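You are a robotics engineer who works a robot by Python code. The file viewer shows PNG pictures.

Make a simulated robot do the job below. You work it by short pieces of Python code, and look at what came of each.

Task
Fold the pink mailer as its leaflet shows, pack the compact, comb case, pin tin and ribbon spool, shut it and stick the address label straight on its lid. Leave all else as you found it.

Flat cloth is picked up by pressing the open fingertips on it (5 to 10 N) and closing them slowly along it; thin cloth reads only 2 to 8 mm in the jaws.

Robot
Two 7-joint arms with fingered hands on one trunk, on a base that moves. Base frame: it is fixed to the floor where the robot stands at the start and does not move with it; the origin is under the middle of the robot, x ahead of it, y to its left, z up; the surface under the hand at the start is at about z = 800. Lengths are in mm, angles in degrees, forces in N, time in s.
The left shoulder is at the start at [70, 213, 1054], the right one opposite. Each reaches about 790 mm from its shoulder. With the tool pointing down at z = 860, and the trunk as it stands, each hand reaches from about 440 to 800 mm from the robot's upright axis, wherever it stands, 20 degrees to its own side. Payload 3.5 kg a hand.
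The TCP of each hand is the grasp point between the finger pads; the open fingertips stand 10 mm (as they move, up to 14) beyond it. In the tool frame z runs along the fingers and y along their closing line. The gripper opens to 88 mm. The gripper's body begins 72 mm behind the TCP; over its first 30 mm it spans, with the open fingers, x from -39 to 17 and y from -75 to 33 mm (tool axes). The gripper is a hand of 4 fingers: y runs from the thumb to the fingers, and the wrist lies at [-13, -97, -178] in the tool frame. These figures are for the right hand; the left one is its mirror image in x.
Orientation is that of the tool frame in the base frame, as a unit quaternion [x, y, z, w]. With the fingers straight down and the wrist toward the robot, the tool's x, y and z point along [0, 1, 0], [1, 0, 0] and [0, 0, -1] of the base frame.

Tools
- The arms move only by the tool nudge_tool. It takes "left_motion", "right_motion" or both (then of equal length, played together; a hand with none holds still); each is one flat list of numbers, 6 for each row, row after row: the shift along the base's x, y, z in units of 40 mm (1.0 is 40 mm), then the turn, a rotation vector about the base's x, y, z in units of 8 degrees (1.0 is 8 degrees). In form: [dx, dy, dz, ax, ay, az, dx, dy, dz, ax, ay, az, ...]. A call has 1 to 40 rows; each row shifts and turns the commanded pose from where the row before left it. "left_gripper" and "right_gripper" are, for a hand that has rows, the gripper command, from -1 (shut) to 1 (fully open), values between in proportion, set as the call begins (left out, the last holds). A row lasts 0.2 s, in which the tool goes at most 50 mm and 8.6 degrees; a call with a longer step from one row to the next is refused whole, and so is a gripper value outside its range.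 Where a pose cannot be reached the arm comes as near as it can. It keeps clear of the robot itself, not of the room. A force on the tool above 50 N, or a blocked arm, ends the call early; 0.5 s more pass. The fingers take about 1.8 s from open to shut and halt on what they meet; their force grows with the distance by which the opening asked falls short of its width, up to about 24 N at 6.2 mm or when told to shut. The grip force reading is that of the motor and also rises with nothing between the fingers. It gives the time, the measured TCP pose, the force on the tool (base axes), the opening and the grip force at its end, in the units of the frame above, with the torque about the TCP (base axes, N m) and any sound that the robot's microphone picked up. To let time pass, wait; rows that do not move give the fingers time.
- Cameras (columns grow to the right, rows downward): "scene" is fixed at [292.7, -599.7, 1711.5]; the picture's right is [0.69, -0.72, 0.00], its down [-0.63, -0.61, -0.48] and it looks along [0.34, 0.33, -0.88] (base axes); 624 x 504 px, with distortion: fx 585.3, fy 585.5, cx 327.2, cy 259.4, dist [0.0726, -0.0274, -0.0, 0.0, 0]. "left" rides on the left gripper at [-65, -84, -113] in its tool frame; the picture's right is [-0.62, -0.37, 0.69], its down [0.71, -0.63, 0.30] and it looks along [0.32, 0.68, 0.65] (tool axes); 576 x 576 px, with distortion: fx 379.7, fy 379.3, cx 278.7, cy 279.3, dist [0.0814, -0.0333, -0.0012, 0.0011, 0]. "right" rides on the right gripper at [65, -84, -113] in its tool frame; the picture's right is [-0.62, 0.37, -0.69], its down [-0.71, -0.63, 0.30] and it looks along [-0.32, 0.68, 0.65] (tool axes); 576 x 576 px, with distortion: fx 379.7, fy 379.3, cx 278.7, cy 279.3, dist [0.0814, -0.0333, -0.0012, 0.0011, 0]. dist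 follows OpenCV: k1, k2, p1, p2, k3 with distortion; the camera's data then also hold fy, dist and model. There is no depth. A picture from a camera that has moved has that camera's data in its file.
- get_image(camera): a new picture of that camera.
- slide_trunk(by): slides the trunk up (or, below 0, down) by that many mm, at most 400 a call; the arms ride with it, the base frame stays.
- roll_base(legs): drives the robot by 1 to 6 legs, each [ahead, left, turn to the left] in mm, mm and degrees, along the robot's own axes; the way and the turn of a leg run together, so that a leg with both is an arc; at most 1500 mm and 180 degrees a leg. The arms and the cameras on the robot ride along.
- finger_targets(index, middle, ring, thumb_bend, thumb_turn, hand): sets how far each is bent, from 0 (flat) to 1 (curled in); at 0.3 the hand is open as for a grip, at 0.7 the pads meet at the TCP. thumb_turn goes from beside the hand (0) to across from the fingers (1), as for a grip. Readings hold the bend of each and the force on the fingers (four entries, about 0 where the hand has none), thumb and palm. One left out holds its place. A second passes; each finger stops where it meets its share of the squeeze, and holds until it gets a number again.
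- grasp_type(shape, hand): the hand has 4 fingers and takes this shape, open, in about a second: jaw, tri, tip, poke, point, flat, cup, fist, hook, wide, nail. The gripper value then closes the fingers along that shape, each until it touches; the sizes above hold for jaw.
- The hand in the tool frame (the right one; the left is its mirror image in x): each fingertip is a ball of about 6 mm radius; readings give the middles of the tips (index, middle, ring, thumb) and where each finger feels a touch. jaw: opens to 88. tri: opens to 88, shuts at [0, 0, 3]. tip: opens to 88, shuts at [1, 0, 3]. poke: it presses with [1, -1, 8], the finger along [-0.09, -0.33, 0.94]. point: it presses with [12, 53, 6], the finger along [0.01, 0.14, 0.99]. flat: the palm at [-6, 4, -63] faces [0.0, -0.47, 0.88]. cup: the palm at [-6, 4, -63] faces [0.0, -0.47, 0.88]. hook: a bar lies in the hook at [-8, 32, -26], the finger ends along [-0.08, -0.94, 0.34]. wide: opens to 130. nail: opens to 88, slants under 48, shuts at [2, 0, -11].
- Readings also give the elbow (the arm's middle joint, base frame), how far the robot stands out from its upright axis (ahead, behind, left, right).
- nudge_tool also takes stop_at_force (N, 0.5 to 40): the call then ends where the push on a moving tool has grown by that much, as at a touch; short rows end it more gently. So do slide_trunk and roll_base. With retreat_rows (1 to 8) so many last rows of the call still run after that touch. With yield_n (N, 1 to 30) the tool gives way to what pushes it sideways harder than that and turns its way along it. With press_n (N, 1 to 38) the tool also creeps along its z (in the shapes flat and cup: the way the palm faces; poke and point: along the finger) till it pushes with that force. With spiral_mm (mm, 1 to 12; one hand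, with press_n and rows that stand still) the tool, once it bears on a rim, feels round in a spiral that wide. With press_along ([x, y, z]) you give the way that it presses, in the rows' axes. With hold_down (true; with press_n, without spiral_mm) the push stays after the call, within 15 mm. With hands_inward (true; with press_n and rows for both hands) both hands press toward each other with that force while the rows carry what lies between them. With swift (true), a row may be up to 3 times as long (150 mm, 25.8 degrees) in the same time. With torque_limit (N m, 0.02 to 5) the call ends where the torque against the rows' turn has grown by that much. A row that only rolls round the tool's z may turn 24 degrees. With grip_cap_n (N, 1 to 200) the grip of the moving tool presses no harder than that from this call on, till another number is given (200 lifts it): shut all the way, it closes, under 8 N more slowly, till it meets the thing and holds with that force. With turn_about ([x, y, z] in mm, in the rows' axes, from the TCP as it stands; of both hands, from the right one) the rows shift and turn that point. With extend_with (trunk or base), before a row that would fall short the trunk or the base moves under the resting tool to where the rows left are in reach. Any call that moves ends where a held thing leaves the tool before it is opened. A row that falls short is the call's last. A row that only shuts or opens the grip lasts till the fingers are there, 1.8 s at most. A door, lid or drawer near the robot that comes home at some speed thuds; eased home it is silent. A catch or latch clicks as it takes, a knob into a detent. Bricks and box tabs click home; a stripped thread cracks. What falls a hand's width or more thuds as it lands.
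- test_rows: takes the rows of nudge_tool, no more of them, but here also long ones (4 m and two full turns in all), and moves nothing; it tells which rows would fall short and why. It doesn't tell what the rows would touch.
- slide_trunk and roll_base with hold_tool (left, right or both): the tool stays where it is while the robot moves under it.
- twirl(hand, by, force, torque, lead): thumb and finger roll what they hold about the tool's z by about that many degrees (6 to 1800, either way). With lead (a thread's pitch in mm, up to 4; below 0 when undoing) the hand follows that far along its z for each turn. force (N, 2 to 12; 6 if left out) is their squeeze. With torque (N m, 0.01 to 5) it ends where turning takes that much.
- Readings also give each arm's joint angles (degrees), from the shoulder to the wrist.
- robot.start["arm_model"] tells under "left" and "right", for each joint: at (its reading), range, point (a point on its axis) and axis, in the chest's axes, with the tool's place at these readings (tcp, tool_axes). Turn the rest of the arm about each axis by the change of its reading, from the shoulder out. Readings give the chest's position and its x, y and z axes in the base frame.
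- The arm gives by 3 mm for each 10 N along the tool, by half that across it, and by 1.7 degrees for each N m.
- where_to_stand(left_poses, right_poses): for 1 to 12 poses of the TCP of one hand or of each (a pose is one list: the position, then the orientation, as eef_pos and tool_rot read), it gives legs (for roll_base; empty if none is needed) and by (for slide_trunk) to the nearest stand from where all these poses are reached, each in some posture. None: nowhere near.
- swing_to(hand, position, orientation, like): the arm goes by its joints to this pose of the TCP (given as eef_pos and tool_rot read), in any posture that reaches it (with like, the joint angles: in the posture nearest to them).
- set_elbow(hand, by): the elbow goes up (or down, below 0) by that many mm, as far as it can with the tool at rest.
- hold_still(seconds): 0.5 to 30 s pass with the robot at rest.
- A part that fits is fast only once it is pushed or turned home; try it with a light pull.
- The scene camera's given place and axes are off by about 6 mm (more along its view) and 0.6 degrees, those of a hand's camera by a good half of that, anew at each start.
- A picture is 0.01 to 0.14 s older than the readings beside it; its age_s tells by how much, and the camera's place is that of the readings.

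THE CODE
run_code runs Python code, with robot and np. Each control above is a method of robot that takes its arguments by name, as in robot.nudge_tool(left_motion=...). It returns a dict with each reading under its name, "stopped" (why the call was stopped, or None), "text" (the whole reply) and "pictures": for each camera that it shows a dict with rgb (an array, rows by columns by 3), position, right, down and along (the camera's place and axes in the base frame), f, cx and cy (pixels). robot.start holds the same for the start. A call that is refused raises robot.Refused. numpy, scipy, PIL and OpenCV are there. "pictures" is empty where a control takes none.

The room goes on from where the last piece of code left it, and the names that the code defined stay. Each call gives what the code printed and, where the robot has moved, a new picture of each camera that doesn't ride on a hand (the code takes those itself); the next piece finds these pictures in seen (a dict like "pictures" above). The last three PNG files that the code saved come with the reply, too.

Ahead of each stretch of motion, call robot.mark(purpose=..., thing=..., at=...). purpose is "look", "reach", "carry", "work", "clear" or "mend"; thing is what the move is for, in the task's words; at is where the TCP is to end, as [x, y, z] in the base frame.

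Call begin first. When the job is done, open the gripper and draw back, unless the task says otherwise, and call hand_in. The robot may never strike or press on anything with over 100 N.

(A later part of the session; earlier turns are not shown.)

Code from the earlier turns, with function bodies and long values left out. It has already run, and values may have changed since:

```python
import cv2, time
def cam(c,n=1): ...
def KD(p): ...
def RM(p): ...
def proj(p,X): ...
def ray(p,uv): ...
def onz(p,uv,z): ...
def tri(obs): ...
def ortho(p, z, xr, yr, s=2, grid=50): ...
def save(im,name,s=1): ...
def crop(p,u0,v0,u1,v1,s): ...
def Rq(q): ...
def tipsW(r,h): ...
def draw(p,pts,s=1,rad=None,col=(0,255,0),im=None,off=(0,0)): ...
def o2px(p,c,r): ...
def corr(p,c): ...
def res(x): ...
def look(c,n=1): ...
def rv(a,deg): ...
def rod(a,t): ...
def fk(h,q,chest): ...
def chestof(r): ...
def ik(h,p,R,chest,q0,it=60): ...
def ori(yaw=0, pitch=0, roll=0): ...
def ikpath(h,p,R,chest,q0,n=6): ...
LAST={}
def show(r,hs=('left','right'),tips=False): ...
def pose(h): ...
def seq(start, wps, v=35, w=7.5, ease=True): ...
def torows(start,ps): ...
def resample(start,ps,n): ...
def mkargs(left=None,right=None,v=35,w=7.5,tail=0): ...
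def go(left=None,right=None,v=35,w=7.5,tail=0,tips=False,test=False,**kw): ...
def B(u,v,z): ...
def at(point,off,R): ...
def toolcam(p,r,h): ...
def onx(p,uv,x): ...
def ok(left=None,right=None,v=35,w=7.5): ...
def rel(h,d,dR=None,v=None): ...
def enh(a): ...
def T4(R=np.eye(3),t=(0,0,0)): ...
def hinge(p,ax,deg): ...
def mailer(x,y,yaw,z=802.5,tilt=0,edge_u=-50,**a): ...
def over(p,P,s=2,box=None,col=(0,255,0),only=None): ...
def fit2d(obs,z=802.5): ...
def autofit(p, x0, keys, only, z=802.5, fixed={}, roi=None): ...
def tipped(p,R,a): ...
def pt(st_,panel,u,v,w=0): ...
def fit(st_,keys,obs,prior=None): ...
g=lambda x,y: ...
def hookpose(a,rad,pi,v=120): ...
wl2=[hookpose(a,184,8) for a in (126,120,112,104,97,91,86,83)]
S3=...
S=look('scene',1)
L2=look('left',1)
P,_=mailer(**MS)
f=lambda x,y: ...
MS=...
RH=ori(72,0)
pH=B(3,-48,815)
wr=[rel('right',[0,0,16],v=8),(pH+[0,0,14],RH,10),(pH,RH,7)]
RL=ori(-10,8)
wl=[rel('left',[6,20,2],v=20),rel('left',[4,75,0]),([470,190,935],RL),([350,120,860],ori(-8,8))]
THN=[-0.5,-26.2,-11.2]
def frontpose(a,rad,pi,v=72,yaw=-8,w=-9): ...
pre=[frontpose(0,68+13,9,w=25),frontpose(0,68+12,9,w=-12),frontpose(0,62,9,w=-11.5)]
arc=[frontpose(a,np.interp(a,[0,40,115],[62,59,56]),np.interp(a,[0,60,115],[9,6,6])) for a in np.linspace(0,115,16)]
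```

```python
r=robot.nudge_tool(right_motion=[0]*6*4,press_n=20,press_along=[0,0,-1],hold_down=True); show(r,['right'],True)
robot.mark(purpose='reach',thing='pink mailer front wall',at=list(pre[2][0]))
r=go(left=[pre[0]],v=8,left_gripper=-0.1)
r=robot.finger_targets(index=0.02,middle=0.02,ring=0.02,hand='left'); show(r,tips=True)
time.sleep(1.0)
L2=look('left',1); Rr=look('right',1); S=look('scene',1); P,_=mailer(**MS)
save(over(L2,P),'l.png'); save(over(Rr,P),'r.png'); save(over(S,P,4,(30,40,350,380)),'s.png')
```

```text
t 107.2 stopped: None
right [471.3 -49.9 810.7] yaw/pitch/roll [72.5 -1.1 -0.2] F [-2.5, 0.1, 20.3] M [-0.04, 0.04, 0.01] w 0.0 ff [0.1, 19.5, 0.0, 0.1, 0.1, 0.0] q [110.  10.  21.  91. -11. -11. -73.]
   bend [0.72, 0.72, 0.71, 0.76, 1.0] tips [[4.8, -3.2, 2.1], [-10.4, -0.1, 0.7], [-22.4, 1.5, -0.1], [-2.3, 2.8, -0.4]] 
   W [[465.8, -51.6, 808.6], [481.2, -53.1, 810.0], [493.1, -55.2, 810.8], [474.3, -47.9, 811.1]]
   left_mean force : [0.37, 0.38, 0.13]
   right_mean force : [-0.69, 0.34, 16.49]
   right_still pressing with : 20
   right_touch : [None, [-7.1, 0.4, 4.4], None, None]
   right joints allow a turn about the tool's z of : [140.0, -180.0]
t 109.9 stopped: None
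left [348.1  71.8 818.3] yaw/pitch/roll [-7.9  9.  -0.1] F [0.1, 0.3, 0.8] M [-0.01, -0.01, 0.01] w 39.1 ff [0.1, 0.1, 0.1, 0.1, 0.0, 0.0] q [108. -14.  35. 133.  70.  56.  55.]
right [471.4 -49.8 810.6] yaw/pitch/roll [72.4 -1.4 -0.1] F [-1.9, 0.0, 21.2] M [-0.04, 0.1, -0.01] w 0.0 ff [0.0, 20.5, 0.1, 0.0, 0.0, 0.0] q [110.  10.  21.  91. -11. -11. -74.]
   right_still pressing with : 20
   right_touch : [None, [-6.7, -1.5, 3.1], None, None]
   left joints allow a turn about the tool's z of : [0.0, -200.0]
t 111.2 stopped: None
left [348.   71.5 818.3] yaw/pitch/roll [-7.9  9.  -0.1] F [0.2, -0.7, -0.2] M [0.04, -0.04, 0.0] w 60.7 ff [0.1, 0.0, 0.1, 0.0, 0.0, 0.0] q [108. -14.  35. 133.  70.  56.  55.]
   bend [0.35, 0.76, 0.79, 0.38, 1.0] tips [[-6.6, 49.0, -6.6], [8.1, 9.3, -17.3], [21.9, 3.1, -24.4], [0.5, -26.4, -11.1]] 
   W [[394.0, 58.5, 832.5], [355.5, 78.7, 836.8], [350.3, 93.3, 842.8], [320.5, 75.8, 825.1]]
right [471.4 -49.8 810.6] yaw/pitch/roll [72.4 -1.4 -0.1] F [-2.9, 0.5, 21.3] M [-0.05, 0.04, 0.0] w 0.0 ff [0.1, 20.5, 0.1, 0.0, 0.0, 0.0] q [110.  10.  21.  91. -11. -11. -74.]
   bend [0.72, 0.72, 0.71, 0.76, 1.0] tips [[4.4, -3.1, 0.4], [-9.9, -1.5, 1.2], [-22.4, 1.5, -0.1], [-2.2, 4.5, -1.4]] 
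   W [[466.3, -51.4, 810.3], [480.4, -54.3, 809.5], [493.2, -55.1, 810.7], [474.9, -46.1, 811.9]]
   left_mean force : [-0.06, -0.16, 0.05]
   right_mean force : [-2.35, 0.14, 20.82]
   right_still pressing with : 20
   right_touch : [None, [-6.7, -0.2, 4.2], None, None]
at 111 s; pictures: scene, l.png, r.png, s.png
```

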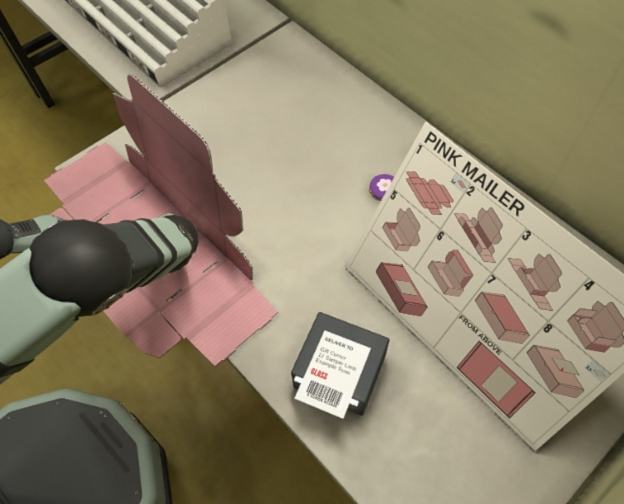

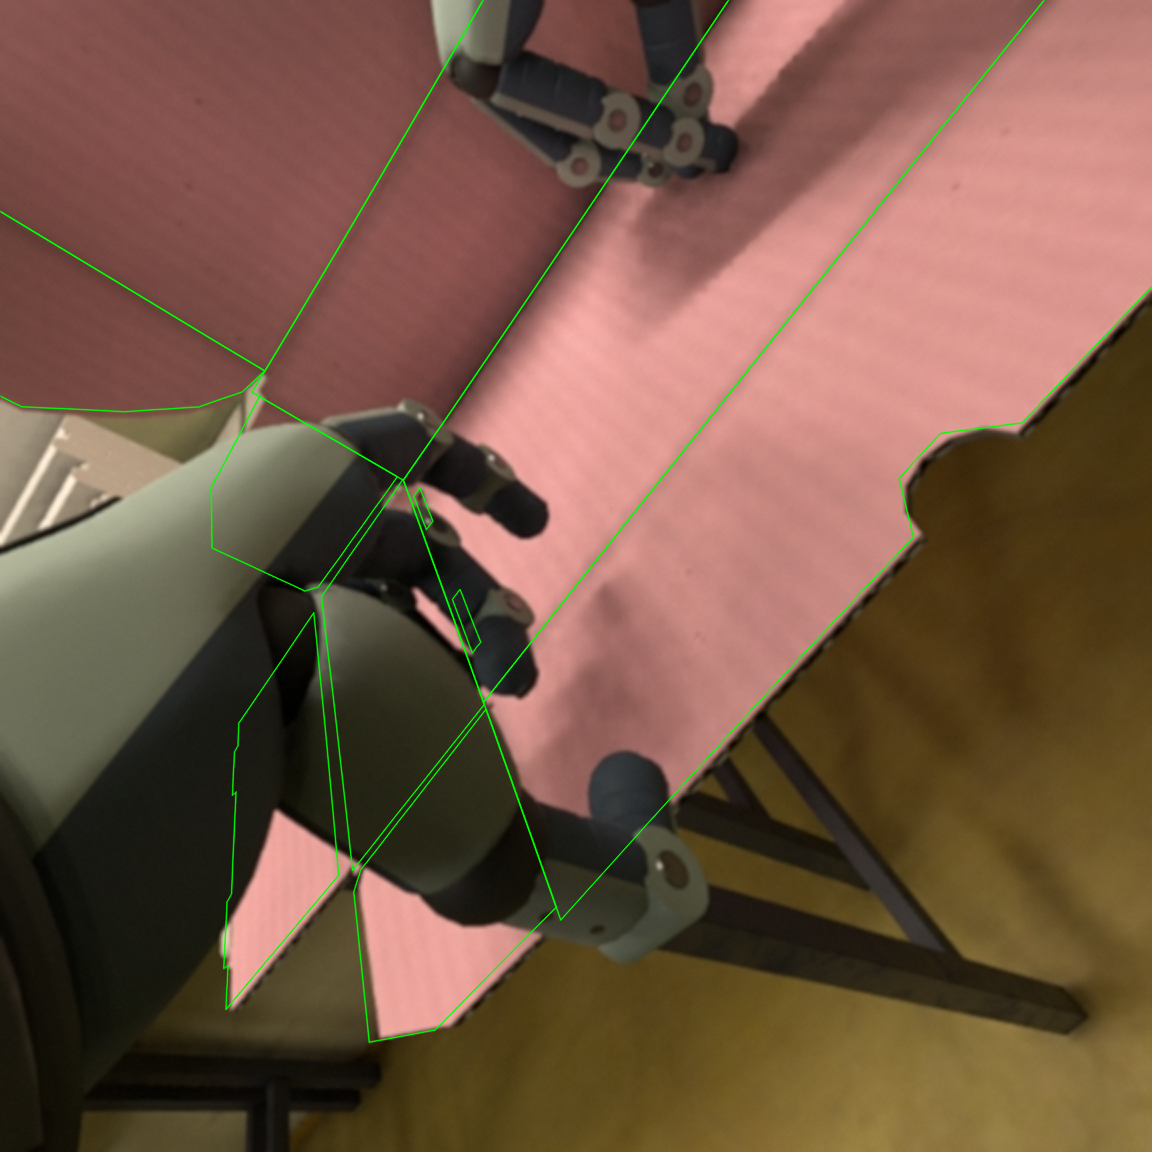

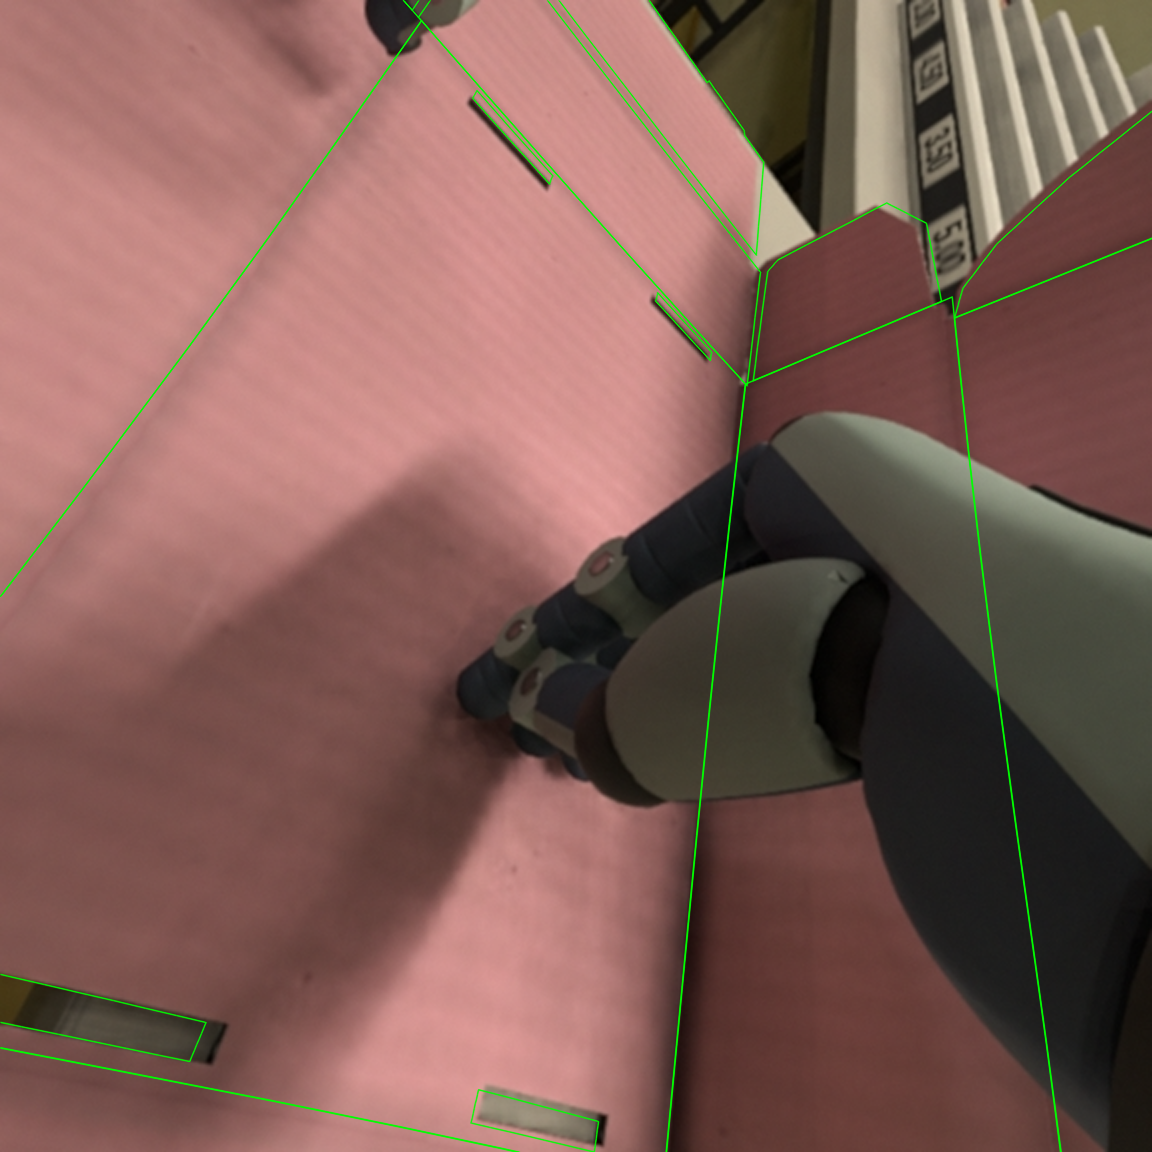

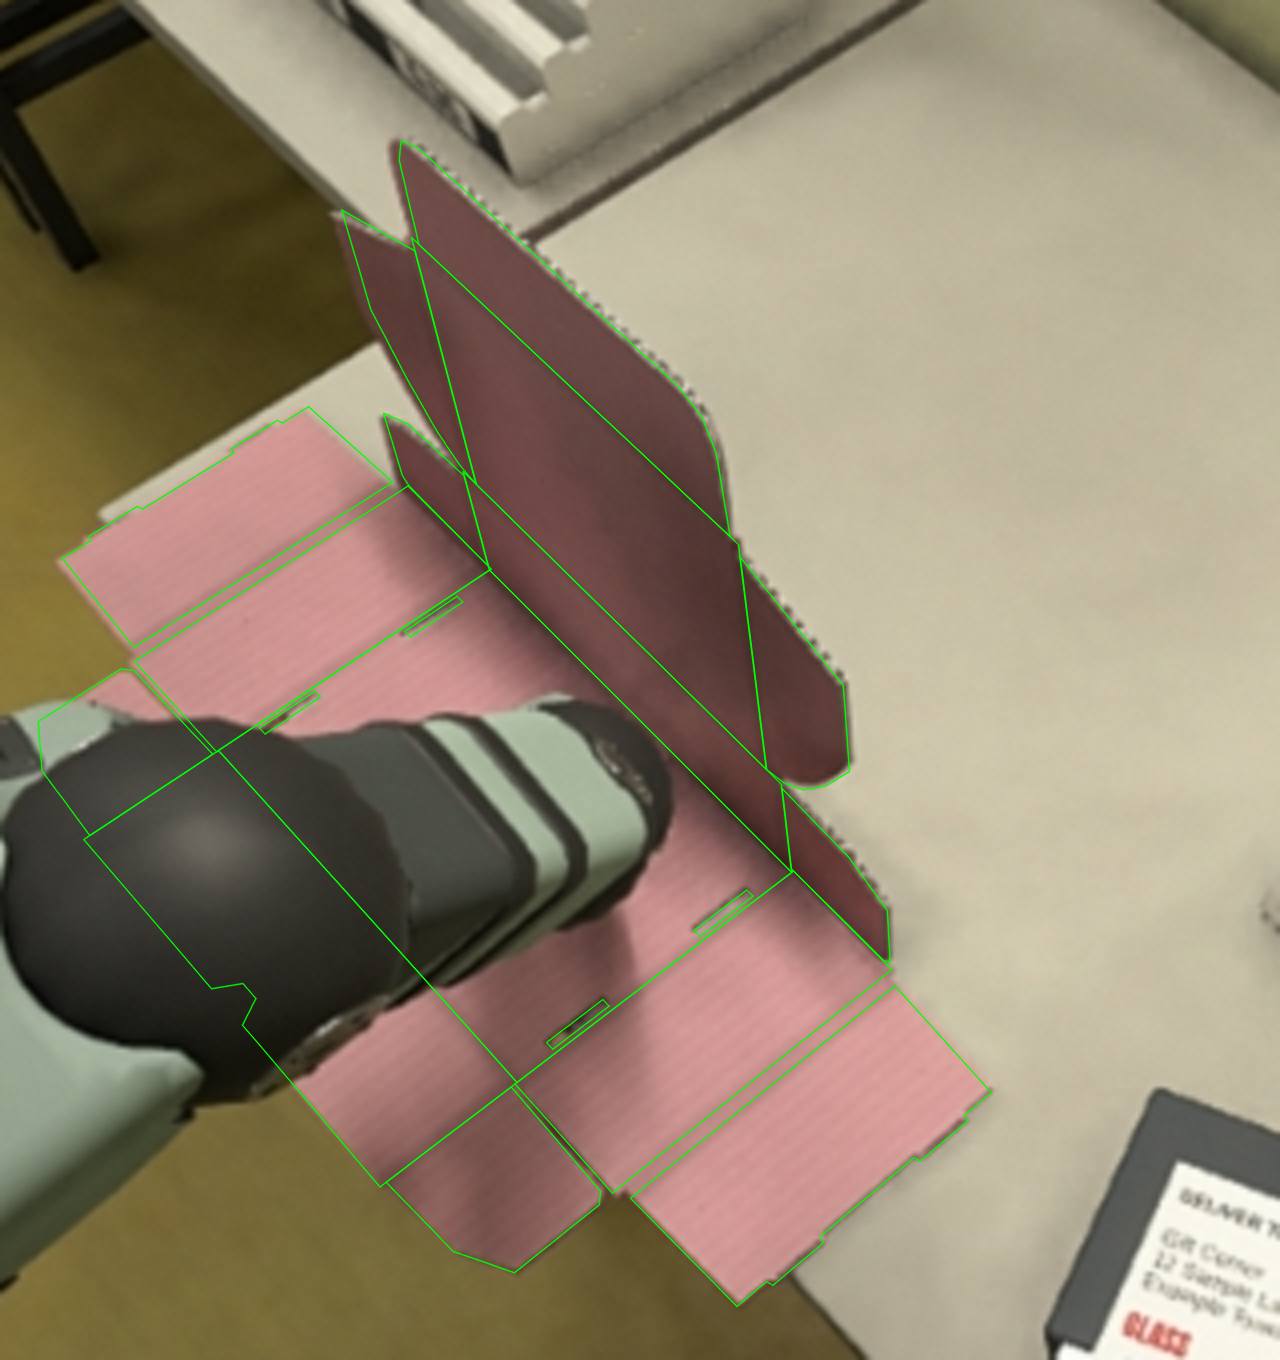

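```python
r=robot.hold_still(seconds=2.0); show(r,['left'],True)
if max(r['left_bend'][:3])<0.25:
    r=go(left=[pre[1]+(8,),pre[2]+(6,)],tips=True)
L2=look('left',1); P,_=mailer(**MS)
save(over(L2,P),'l.png')
```

```text
t 113.2 stopped: None
left [348.   71.5 818.3] yaw/pitch/roll [-7.9  9.  -0.1] F [0.3, 0.3, 0.7] M [0.03, 0.01, 0.0] w 91.5 ff [0.0, 0.0, 0.0, 0.0, 0.1, 0.0] q [108. -14.  35. 133.  70.  56.  55.]
   bend [0.01, 0.22, 0.27, 0.39, 1.0] tips [[-9.5, 78.7, -19.2], [8.7, 63.6, -4.8], [25.3, 55.8, -9.0], [0.5, -26.4, -11.1]] 
   W [[420.7, 51.9, 849.6], [410.7, 71.6, 833.0], [404.7, 89.2, 835.9], [320.5, 75.8, 825.1]]
   left_mean force : [-0.04, -0.05, -0.06]
   right_mean force : [-2.52, 0.33, 20.83]
   right_still pressing with : 20
   right_touch : [None, [-6.7, -0.6, 3.1], None, None]
at 113 s; pictures: scene, l.png
```

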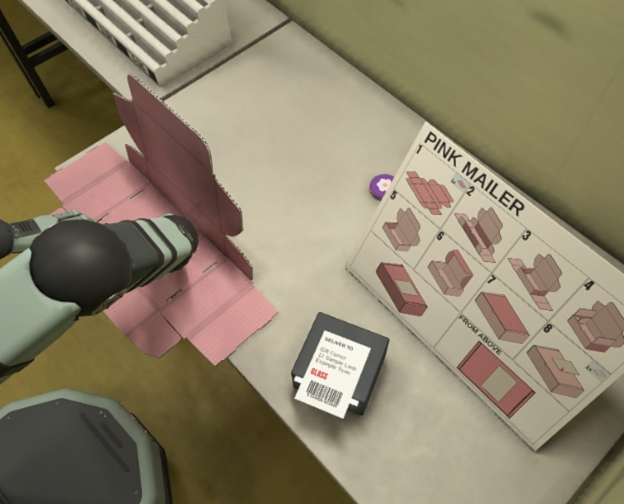

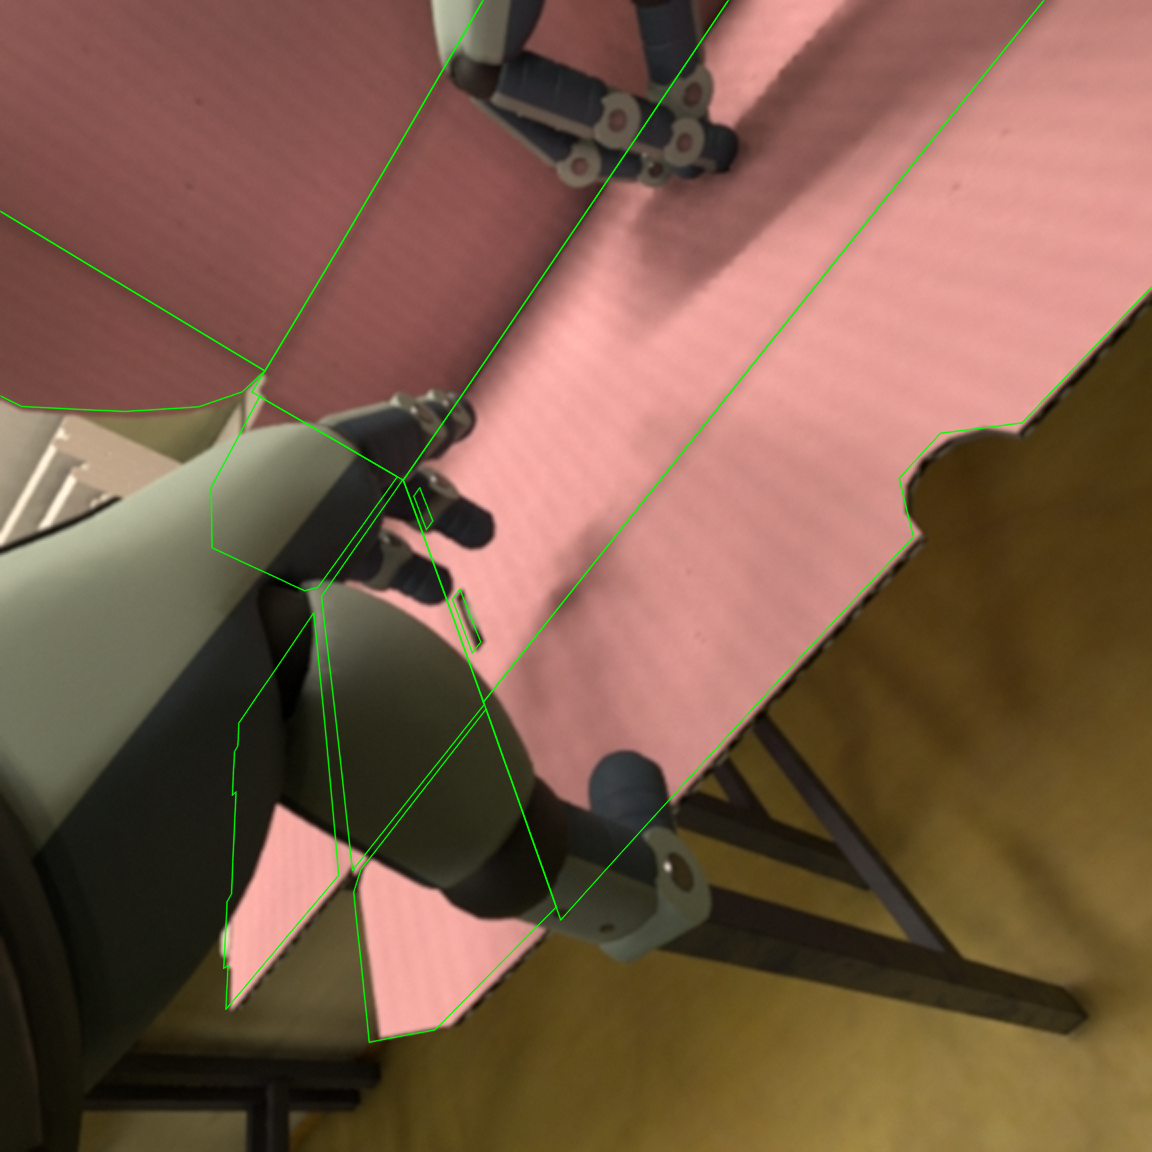

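```python
r=go(left=[pre[1]+(6,),pre[2]+(6,)],tips=True)
robot.mark(purpose='work',thing='pink mailer front wall',at=list(arc[-1][0]))
if max(r['left_finger forces'])<1.5:
    r=go(left=[frontpose(2,62,9)]+arc[1:8],tips=True)
L2=look('left',1); Rr=look('right',1); P,_=mailer(**dict(MS,f=53))
save(over(L2,P),'l.png'); save(over(Rr,P),'r.png')
```

```text
t 116.2 stopped: None
left [364.3  69.4 784. ] yaw/pitch/roll [-7.9  9.  -0.3] F [0.1, 0.0, 0.1] M [0.01, -0.03, -0.02] w 92.4 ff [0.0, 0.1, 0.0, 0.0, 0.2, 0.0] q [103.  -9.  33. 126.  61.  59.  40.]
   bend [0.0, 0.02, 0.01, 0.38, 1.0] tips [[-9.1, 79.9, -19.3], [9.1, 87.2, -14.3], [26.8, 81.0, -18.0], [0.5, -26.4, -11.1]] 
   W [[438.2, 50.1, 815.7], [448.6, 67.0, 811.8], [444.4, 85.5, 814.4], [336.8, 73.8, 790.8]]
right [471.5 -49.6 810.6] yaw/pitch/roll [72.3 -1.1 -0.2] F [-2.1, 1.3, 20.0] M [-0.05, -0.03, 0.0] w 0.0 ff [0.1, 21.9, 0.1, 0.1, 0.0, 0.0] q [110.  10.  21.  91. -11. -11. -73.]
   bend [0.72, 0.72, 0.71, 0.76, 1.0] tips [[4.4, -3.1, 0.4], [-9.9, -1.5, 1.2], [-22.4, 1.5, -0.1], [-2.2, 4.5, -1.4]] 
   W [[466.4, -51.2, 810.2], [480.5, -54.1, 809.5], [493.3, -55.0, 810.7], [475.0, -46.0, 811.9]]
   right_still pressing with : 20
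   right_touch : [None, [-6.6, -1.8, 4.6], None, None]
   left joints allow a turn about the tool's z of : [0.0, -210.0]
t 118.3 stopped: None
left [385.   68.7 834.7] yaw/pitch/roll [-8.   7.   0.2] F [-2.1, 0.7, -3.9] M [-0.01, -0.14, 0.0] w 95.5 ff [0.0, 0.1, 0.0, 0.0, 4.9, 0.0] q [115.  -1.  38. 130.  52.  49.  26.]
   bend [0.0, 0.02, 0.01, 0.38, 1.0] tips [[-9.1, 79.9, -19.3], [9.1, 87.2, -14.3], [26.8, 81.0, -18.0], [-0.6, -28.9, -9.2]] 
   W [[460.0, 49.0, 863.5], [470.2, 65.9, 859.5], [466.2, 84.3, 862.5], [355.4, 72.2, 840.3]]
right [472.3 -49.8 810.2] yaw/pitch/roll [72.3 -1.1 -0.3] F [-1.0, 1.9, 20.6] M [-0.07, 0.03, -0.04] w 0.0 ff [0.0, 21.5, 0.1, 0.0, 0.0, 0.1] q [110.  10.  21.  91. -11. -11. -73.]
   bend [0.72, 0.72, 0.71, 0.76, 1.0] tips [[4.4, -3.1, 0.4], [-9.9, -1.5, 1.2], [-22.4, 1.5, -0.1], [-2.2, 4.5, -1.4]] 
   W [[467.2, -51.4, 809.8], [481.3, -54.3, 809.1], [494.1, -55.2, 810.4], [475.8, -46.2, 811.5]]
   left_touch : [None, None, None, [-0.4, -25.5, -13.1]]
   right_still pressing with : 20
   right_touch : [None, [-6.9, -0.1, 3.3], None, None]
   left joints allow a turn about the tool's z of : [0.0, -210.0]
at 118 s; pictures: scene, l.png, r.png
```

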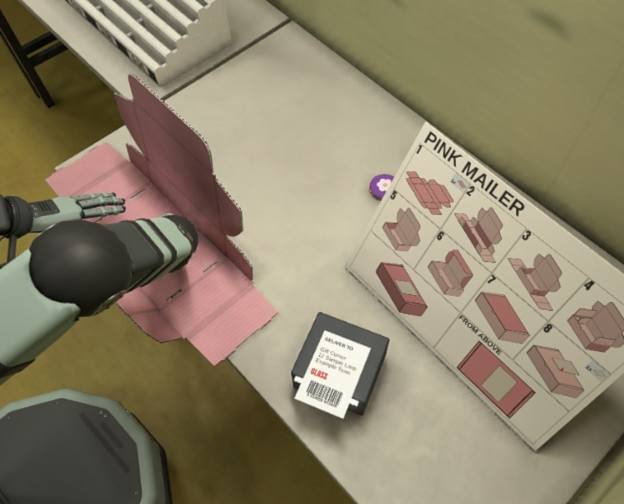

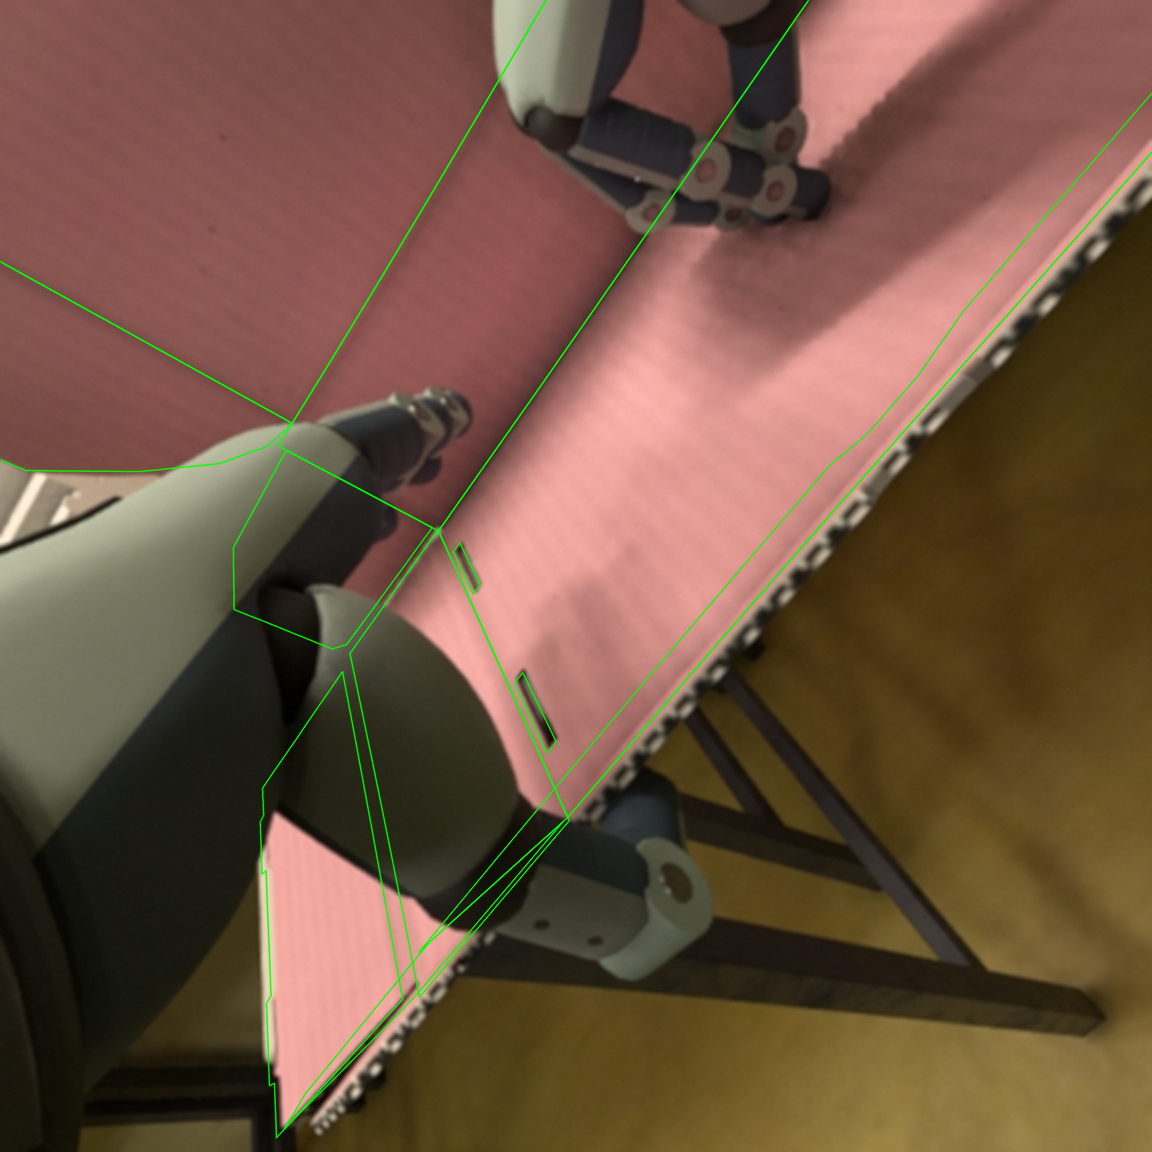

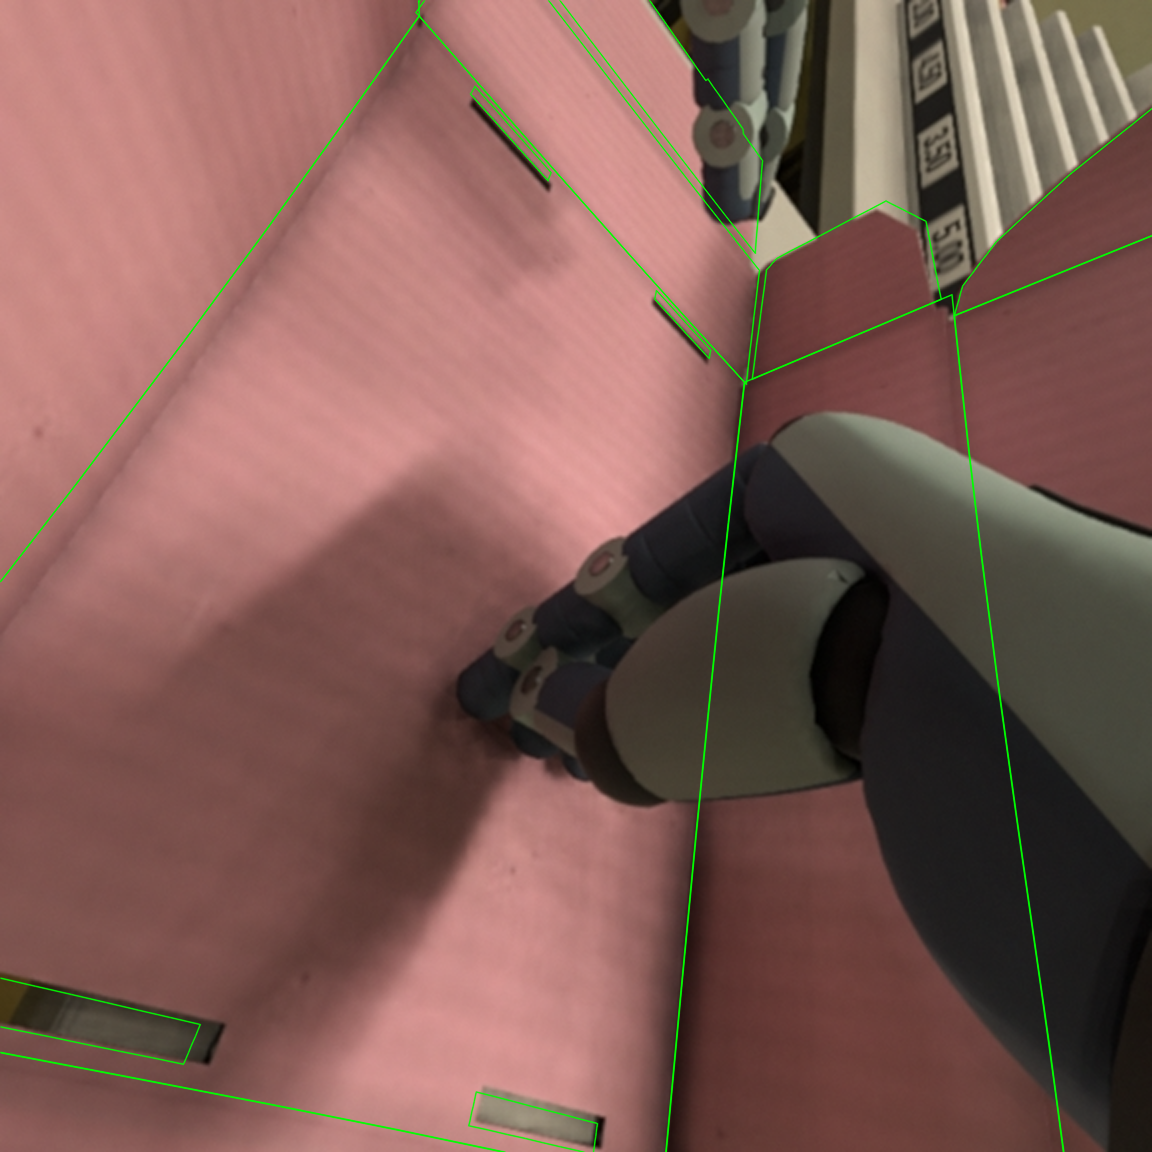

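```python
THN=[-0.6,-28.9,-9.2]
wl=[frontpose(a,np.interp(a,[50,120],[59,57]),6) for a in (57,65,73,81,89,97,105,112,117,120,121)]
if ok(wl):
    r=go(left=wl,tail=1,tips=True)
    L3=look('left',1)
    r=go(left=[frontpose(a,57,6) for a in (116,106,96,86,78,72)],tips=True)
L2=look('left',1); Rr=look('right',1); S=look('scene',1)
P,_=mailer(**dict(MS,f=120)); save(over(L3,P),'r.png')
MS['f']=88; P,_=mailer(**MS); save(over(L2,P),'l.png'); save(over(S,P,4,(30,40,350,380)),'s.png')
```

```text
t 120.8 stopped: None
left [449.4  66.3 853.2] yaw/pitch/roll [-8.2  5.5 -0.2] F [-3.3, 1.0, -0.1] M [0.04, -0.01, -0.02] w 95.6 ff [0.0, 0.1, 0.0, 0.1, 3.9, 0.0] q [118.   6.  37. 118.  38.  37.   4.]
   bend [0.0, 0.02, 0.01, 0.38, 1.0] tips [[-9.1, 79.9, -19.3], [9.1, 87.2, -14.3], [26.8, 81.0, -18.0], [-0.3, -29.7, -10.7]] 
   W [[525.0, 46.3, 880.0], [535.3, 63.2, 875.7], [531.4, 81.6, 878.7], [419.1, 70.4, 861.0]]
right [473.4 -50.2 810. ] yaw/pitch/roll [72.3 -1.2 -0.4] F [1.6, 0.7, 19.0] M [-0.04, 0.01, -0.02] w 0.0 ff [0.0, 20.8, 0.0, 0.1, 0.0, 0.1] q [110.  10.  21.  91. -11. -11. -73.]
   bend [0.72, 0.72, 0.71, 0.76, 1.0] tips [[4.4, -3.1, 0.4], [-9.9, -1.5, 1.2], [-22.4, 1.5, -0.1], [-2.2, 4.5, -1.4]] 
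   W [[468.3, -51.8, 809.6], [482.4, -54.7, 808.9], [495.2, -55.6, 810.2], [476.9, -46.6, 811.3]]
   left_touch : [None, None, None, [2.7, -26.2, -3.1]]
   right_still pressing with : 20
   right_touch : [None, [-6.8, -0.4, 2.5], None, None]
   left joints allow a turn about the tool's z of : [190.0, -110.0]
t 122.6 stopped: None
left [402.1  66.3 846.8] yaw/pitch/roll [-8.2  5.8  0.4] F [0.6, -0.1, 0.5] M [0.01, -0.04, -0.01] w 92.5 ff [0.0, 0.1, 0.1, 0.0, 0.1, 0.0] q [117.   2.  39. 127.  47.  44.  17.]
   bend [0.0, 0.02, 0.01, 0.38, 1.0] tips [[-9.1, 79.9, -19.3], [9.1, 87.2, -14.3], [26.8, 81.0, -18.0], [-0.5, -27.1, -11.0]] 
   W [[477.5, 46.1, 874.0], [487.8, 63.0, 869.9], [483.8, 81.4, 873.1], [374.2, 69.7, 855.0]]
right [473.4 -50.2 809.9] yaw/pitch/roll [72.3 -1.2 -0.3] F [0.7, 1.2, 20.1] M [-0.03, 0.03, 0.02] w 0.0 ff [0.0, 21.2, 0.0, 0.1, 0.0, 0.0] q [110.  10.  21.  91. -11. -11. -74.]
   bend [0.72, 0.72, 0.71, 0.77, 1.0] tips [[4.4, -3.1, 0.4], [-9.9, -1.5, 1.2], [-22.4, 1.5, -0.1], [-2.2, 4.5, -1.4]] 
   W [[468.3, -51.8, 809.5], [482.4, -54.7, 808.8], [495.2, -55.6, 810.1], [476.9, -46.6, 811.2]]
   right_still pressing with : 20
   right_touch : [None, [-6.9, 0.1, 3.2], None, None]
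   left joints allow a turn about the tool's z of : [0.0, -210.0]
at 123 s; pictures: scene, r.png, l.png, s.png
```

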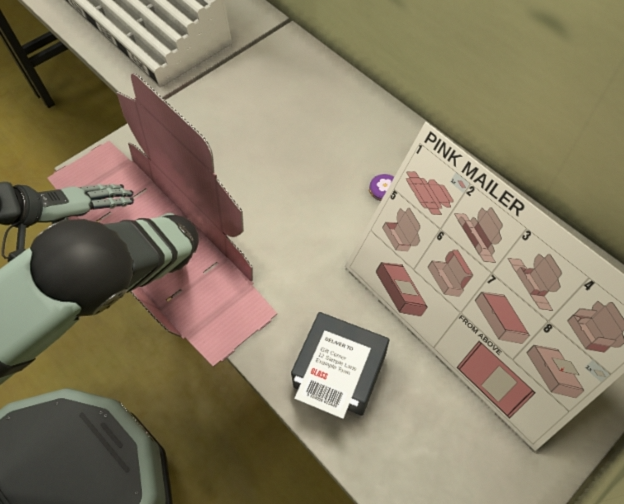

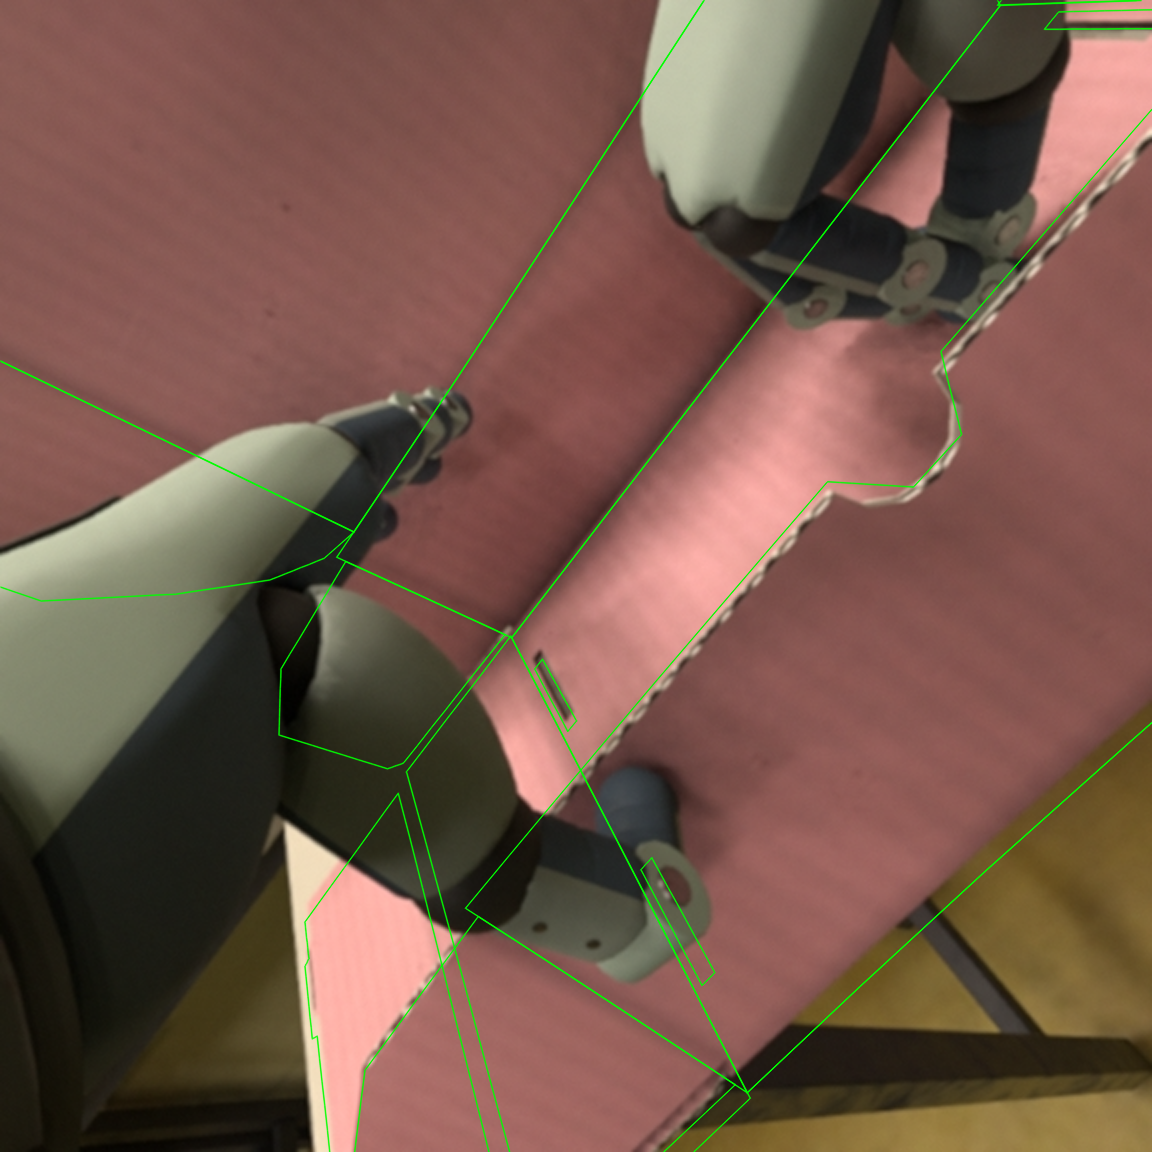

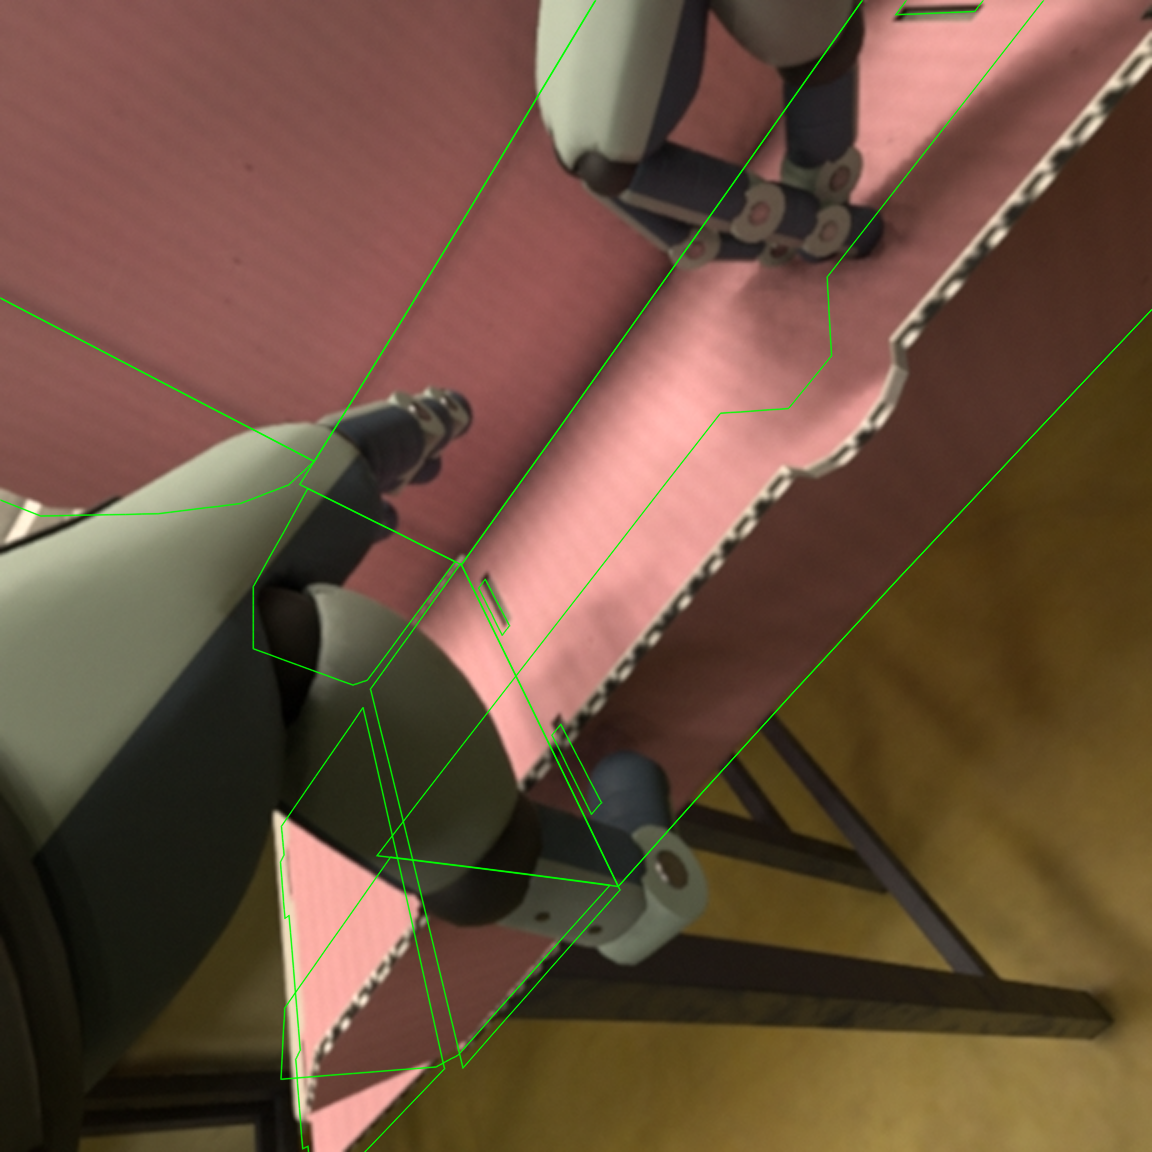

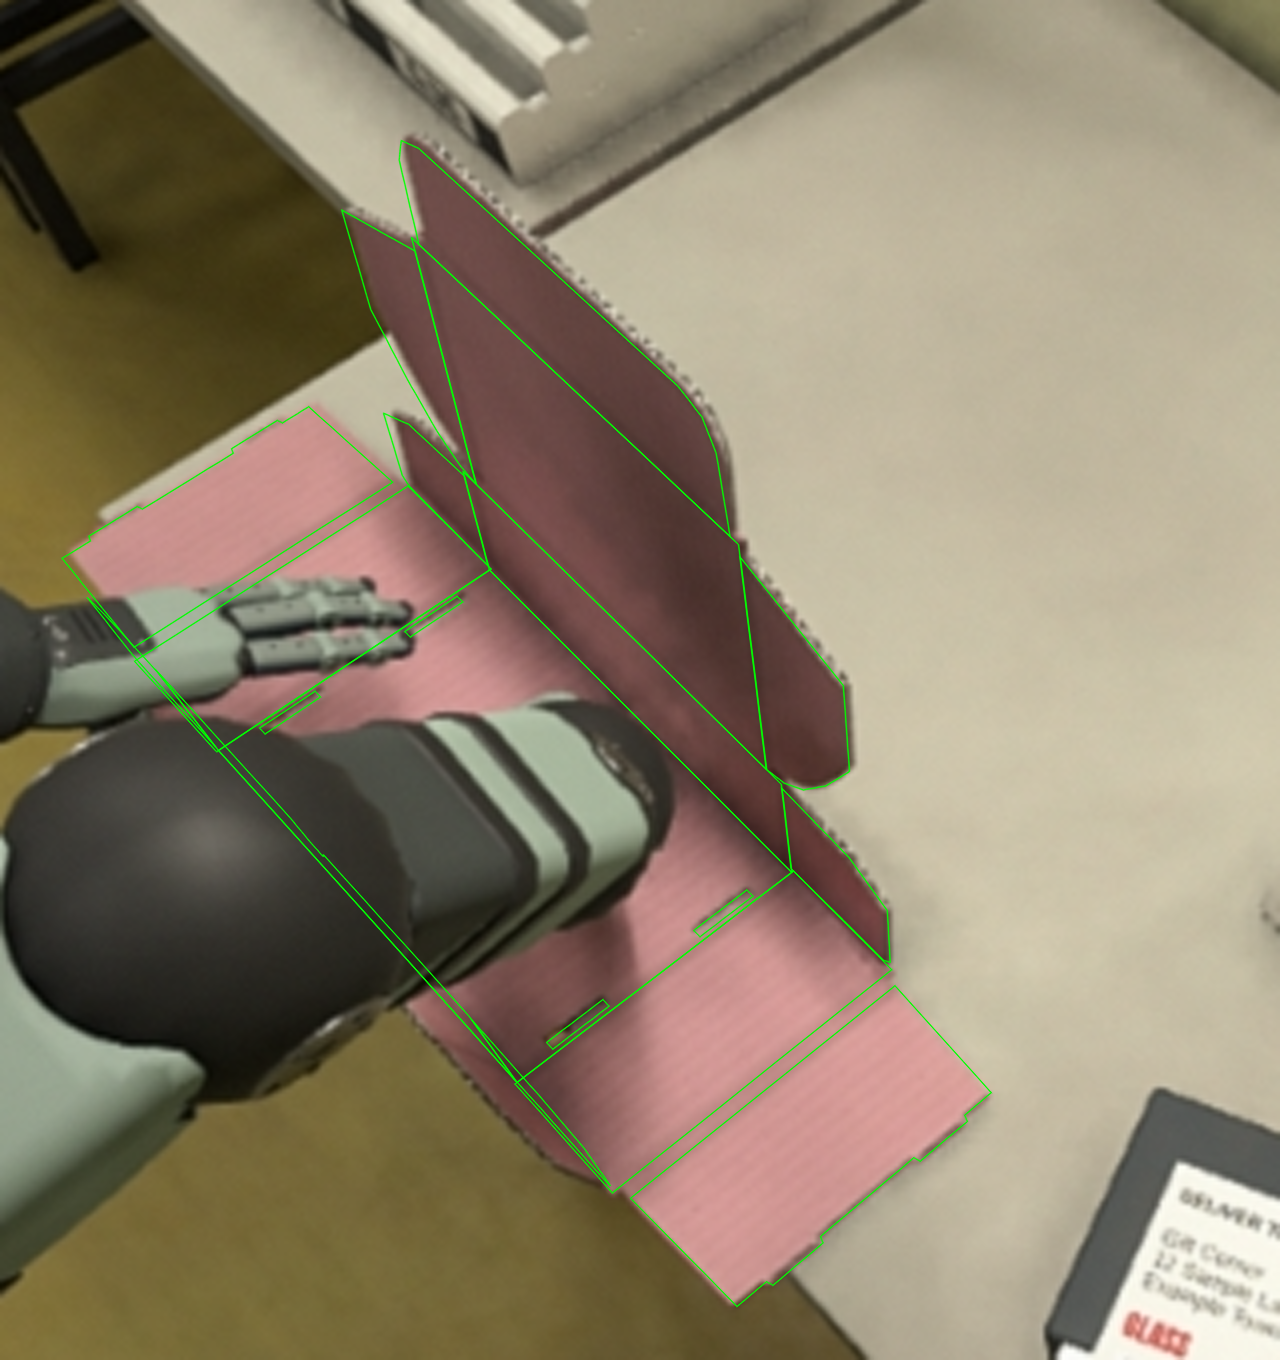

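```python
ms=fit(dict(MS,f=118),['x','y','yaw','f'],[('front',(-142,12),L3,g(829,493)),('front',(-142,-12),L3,g(936,372)),('floor',(54,109.5),L3,g(540,653)),('floor',(74,114),L3,g(510,630)),('floor',(39,-109.5),S,f(721,913)),('floor',(-39,-109.5),S,f(575,1025)),('iR',(-68,-256),S,f(732,1307)),('iL',(68,256),S,f(313,403))])
MS=fit(dict(MS,f=75),['x','y','yaw','f','b'],[('front',(-142,12),L2,g(787,468)),('front',(-142,-12),L2,g(893,342)),('floor',(54,109.5),L2,g(487,576)),('floor',(74,114),L2,g(462,558)),('feL',(-124,182.5),L2,g(300,1112)),('floor',(39,-109.5),S,f(721,913)),('floor',(-39,-109.5),S,f(575,1025)),('iR',(-68,-256),S,f(732,1307)),('iL',(68,256),S,f(313,403)),('dR',(258,-163),S,f(846,684)),('dL',(258,163),S,f(345,208))])
```

```text
{'x': 471.1, 'y': -4.6, 'yaw': -3.2, 'tilt': 0, 'b': 83.9, 'lid': -0.1, 'f': 116.5} res [0.7 2.4 2.4 0.9 0.5 1.  0.8 1.1]
{'x': 471.1, 'y': -5.1, 'yaw': -3.1, 'tilt': 0, 'b': 83.8, 'lid': -0.1, 'f': 74.3} res [0.7 3.  2.6 1.  3.  0.9 1.  0.3 0.9 1.5 1.4]
at 123 s; pictures: none, as the robot has not moved
```

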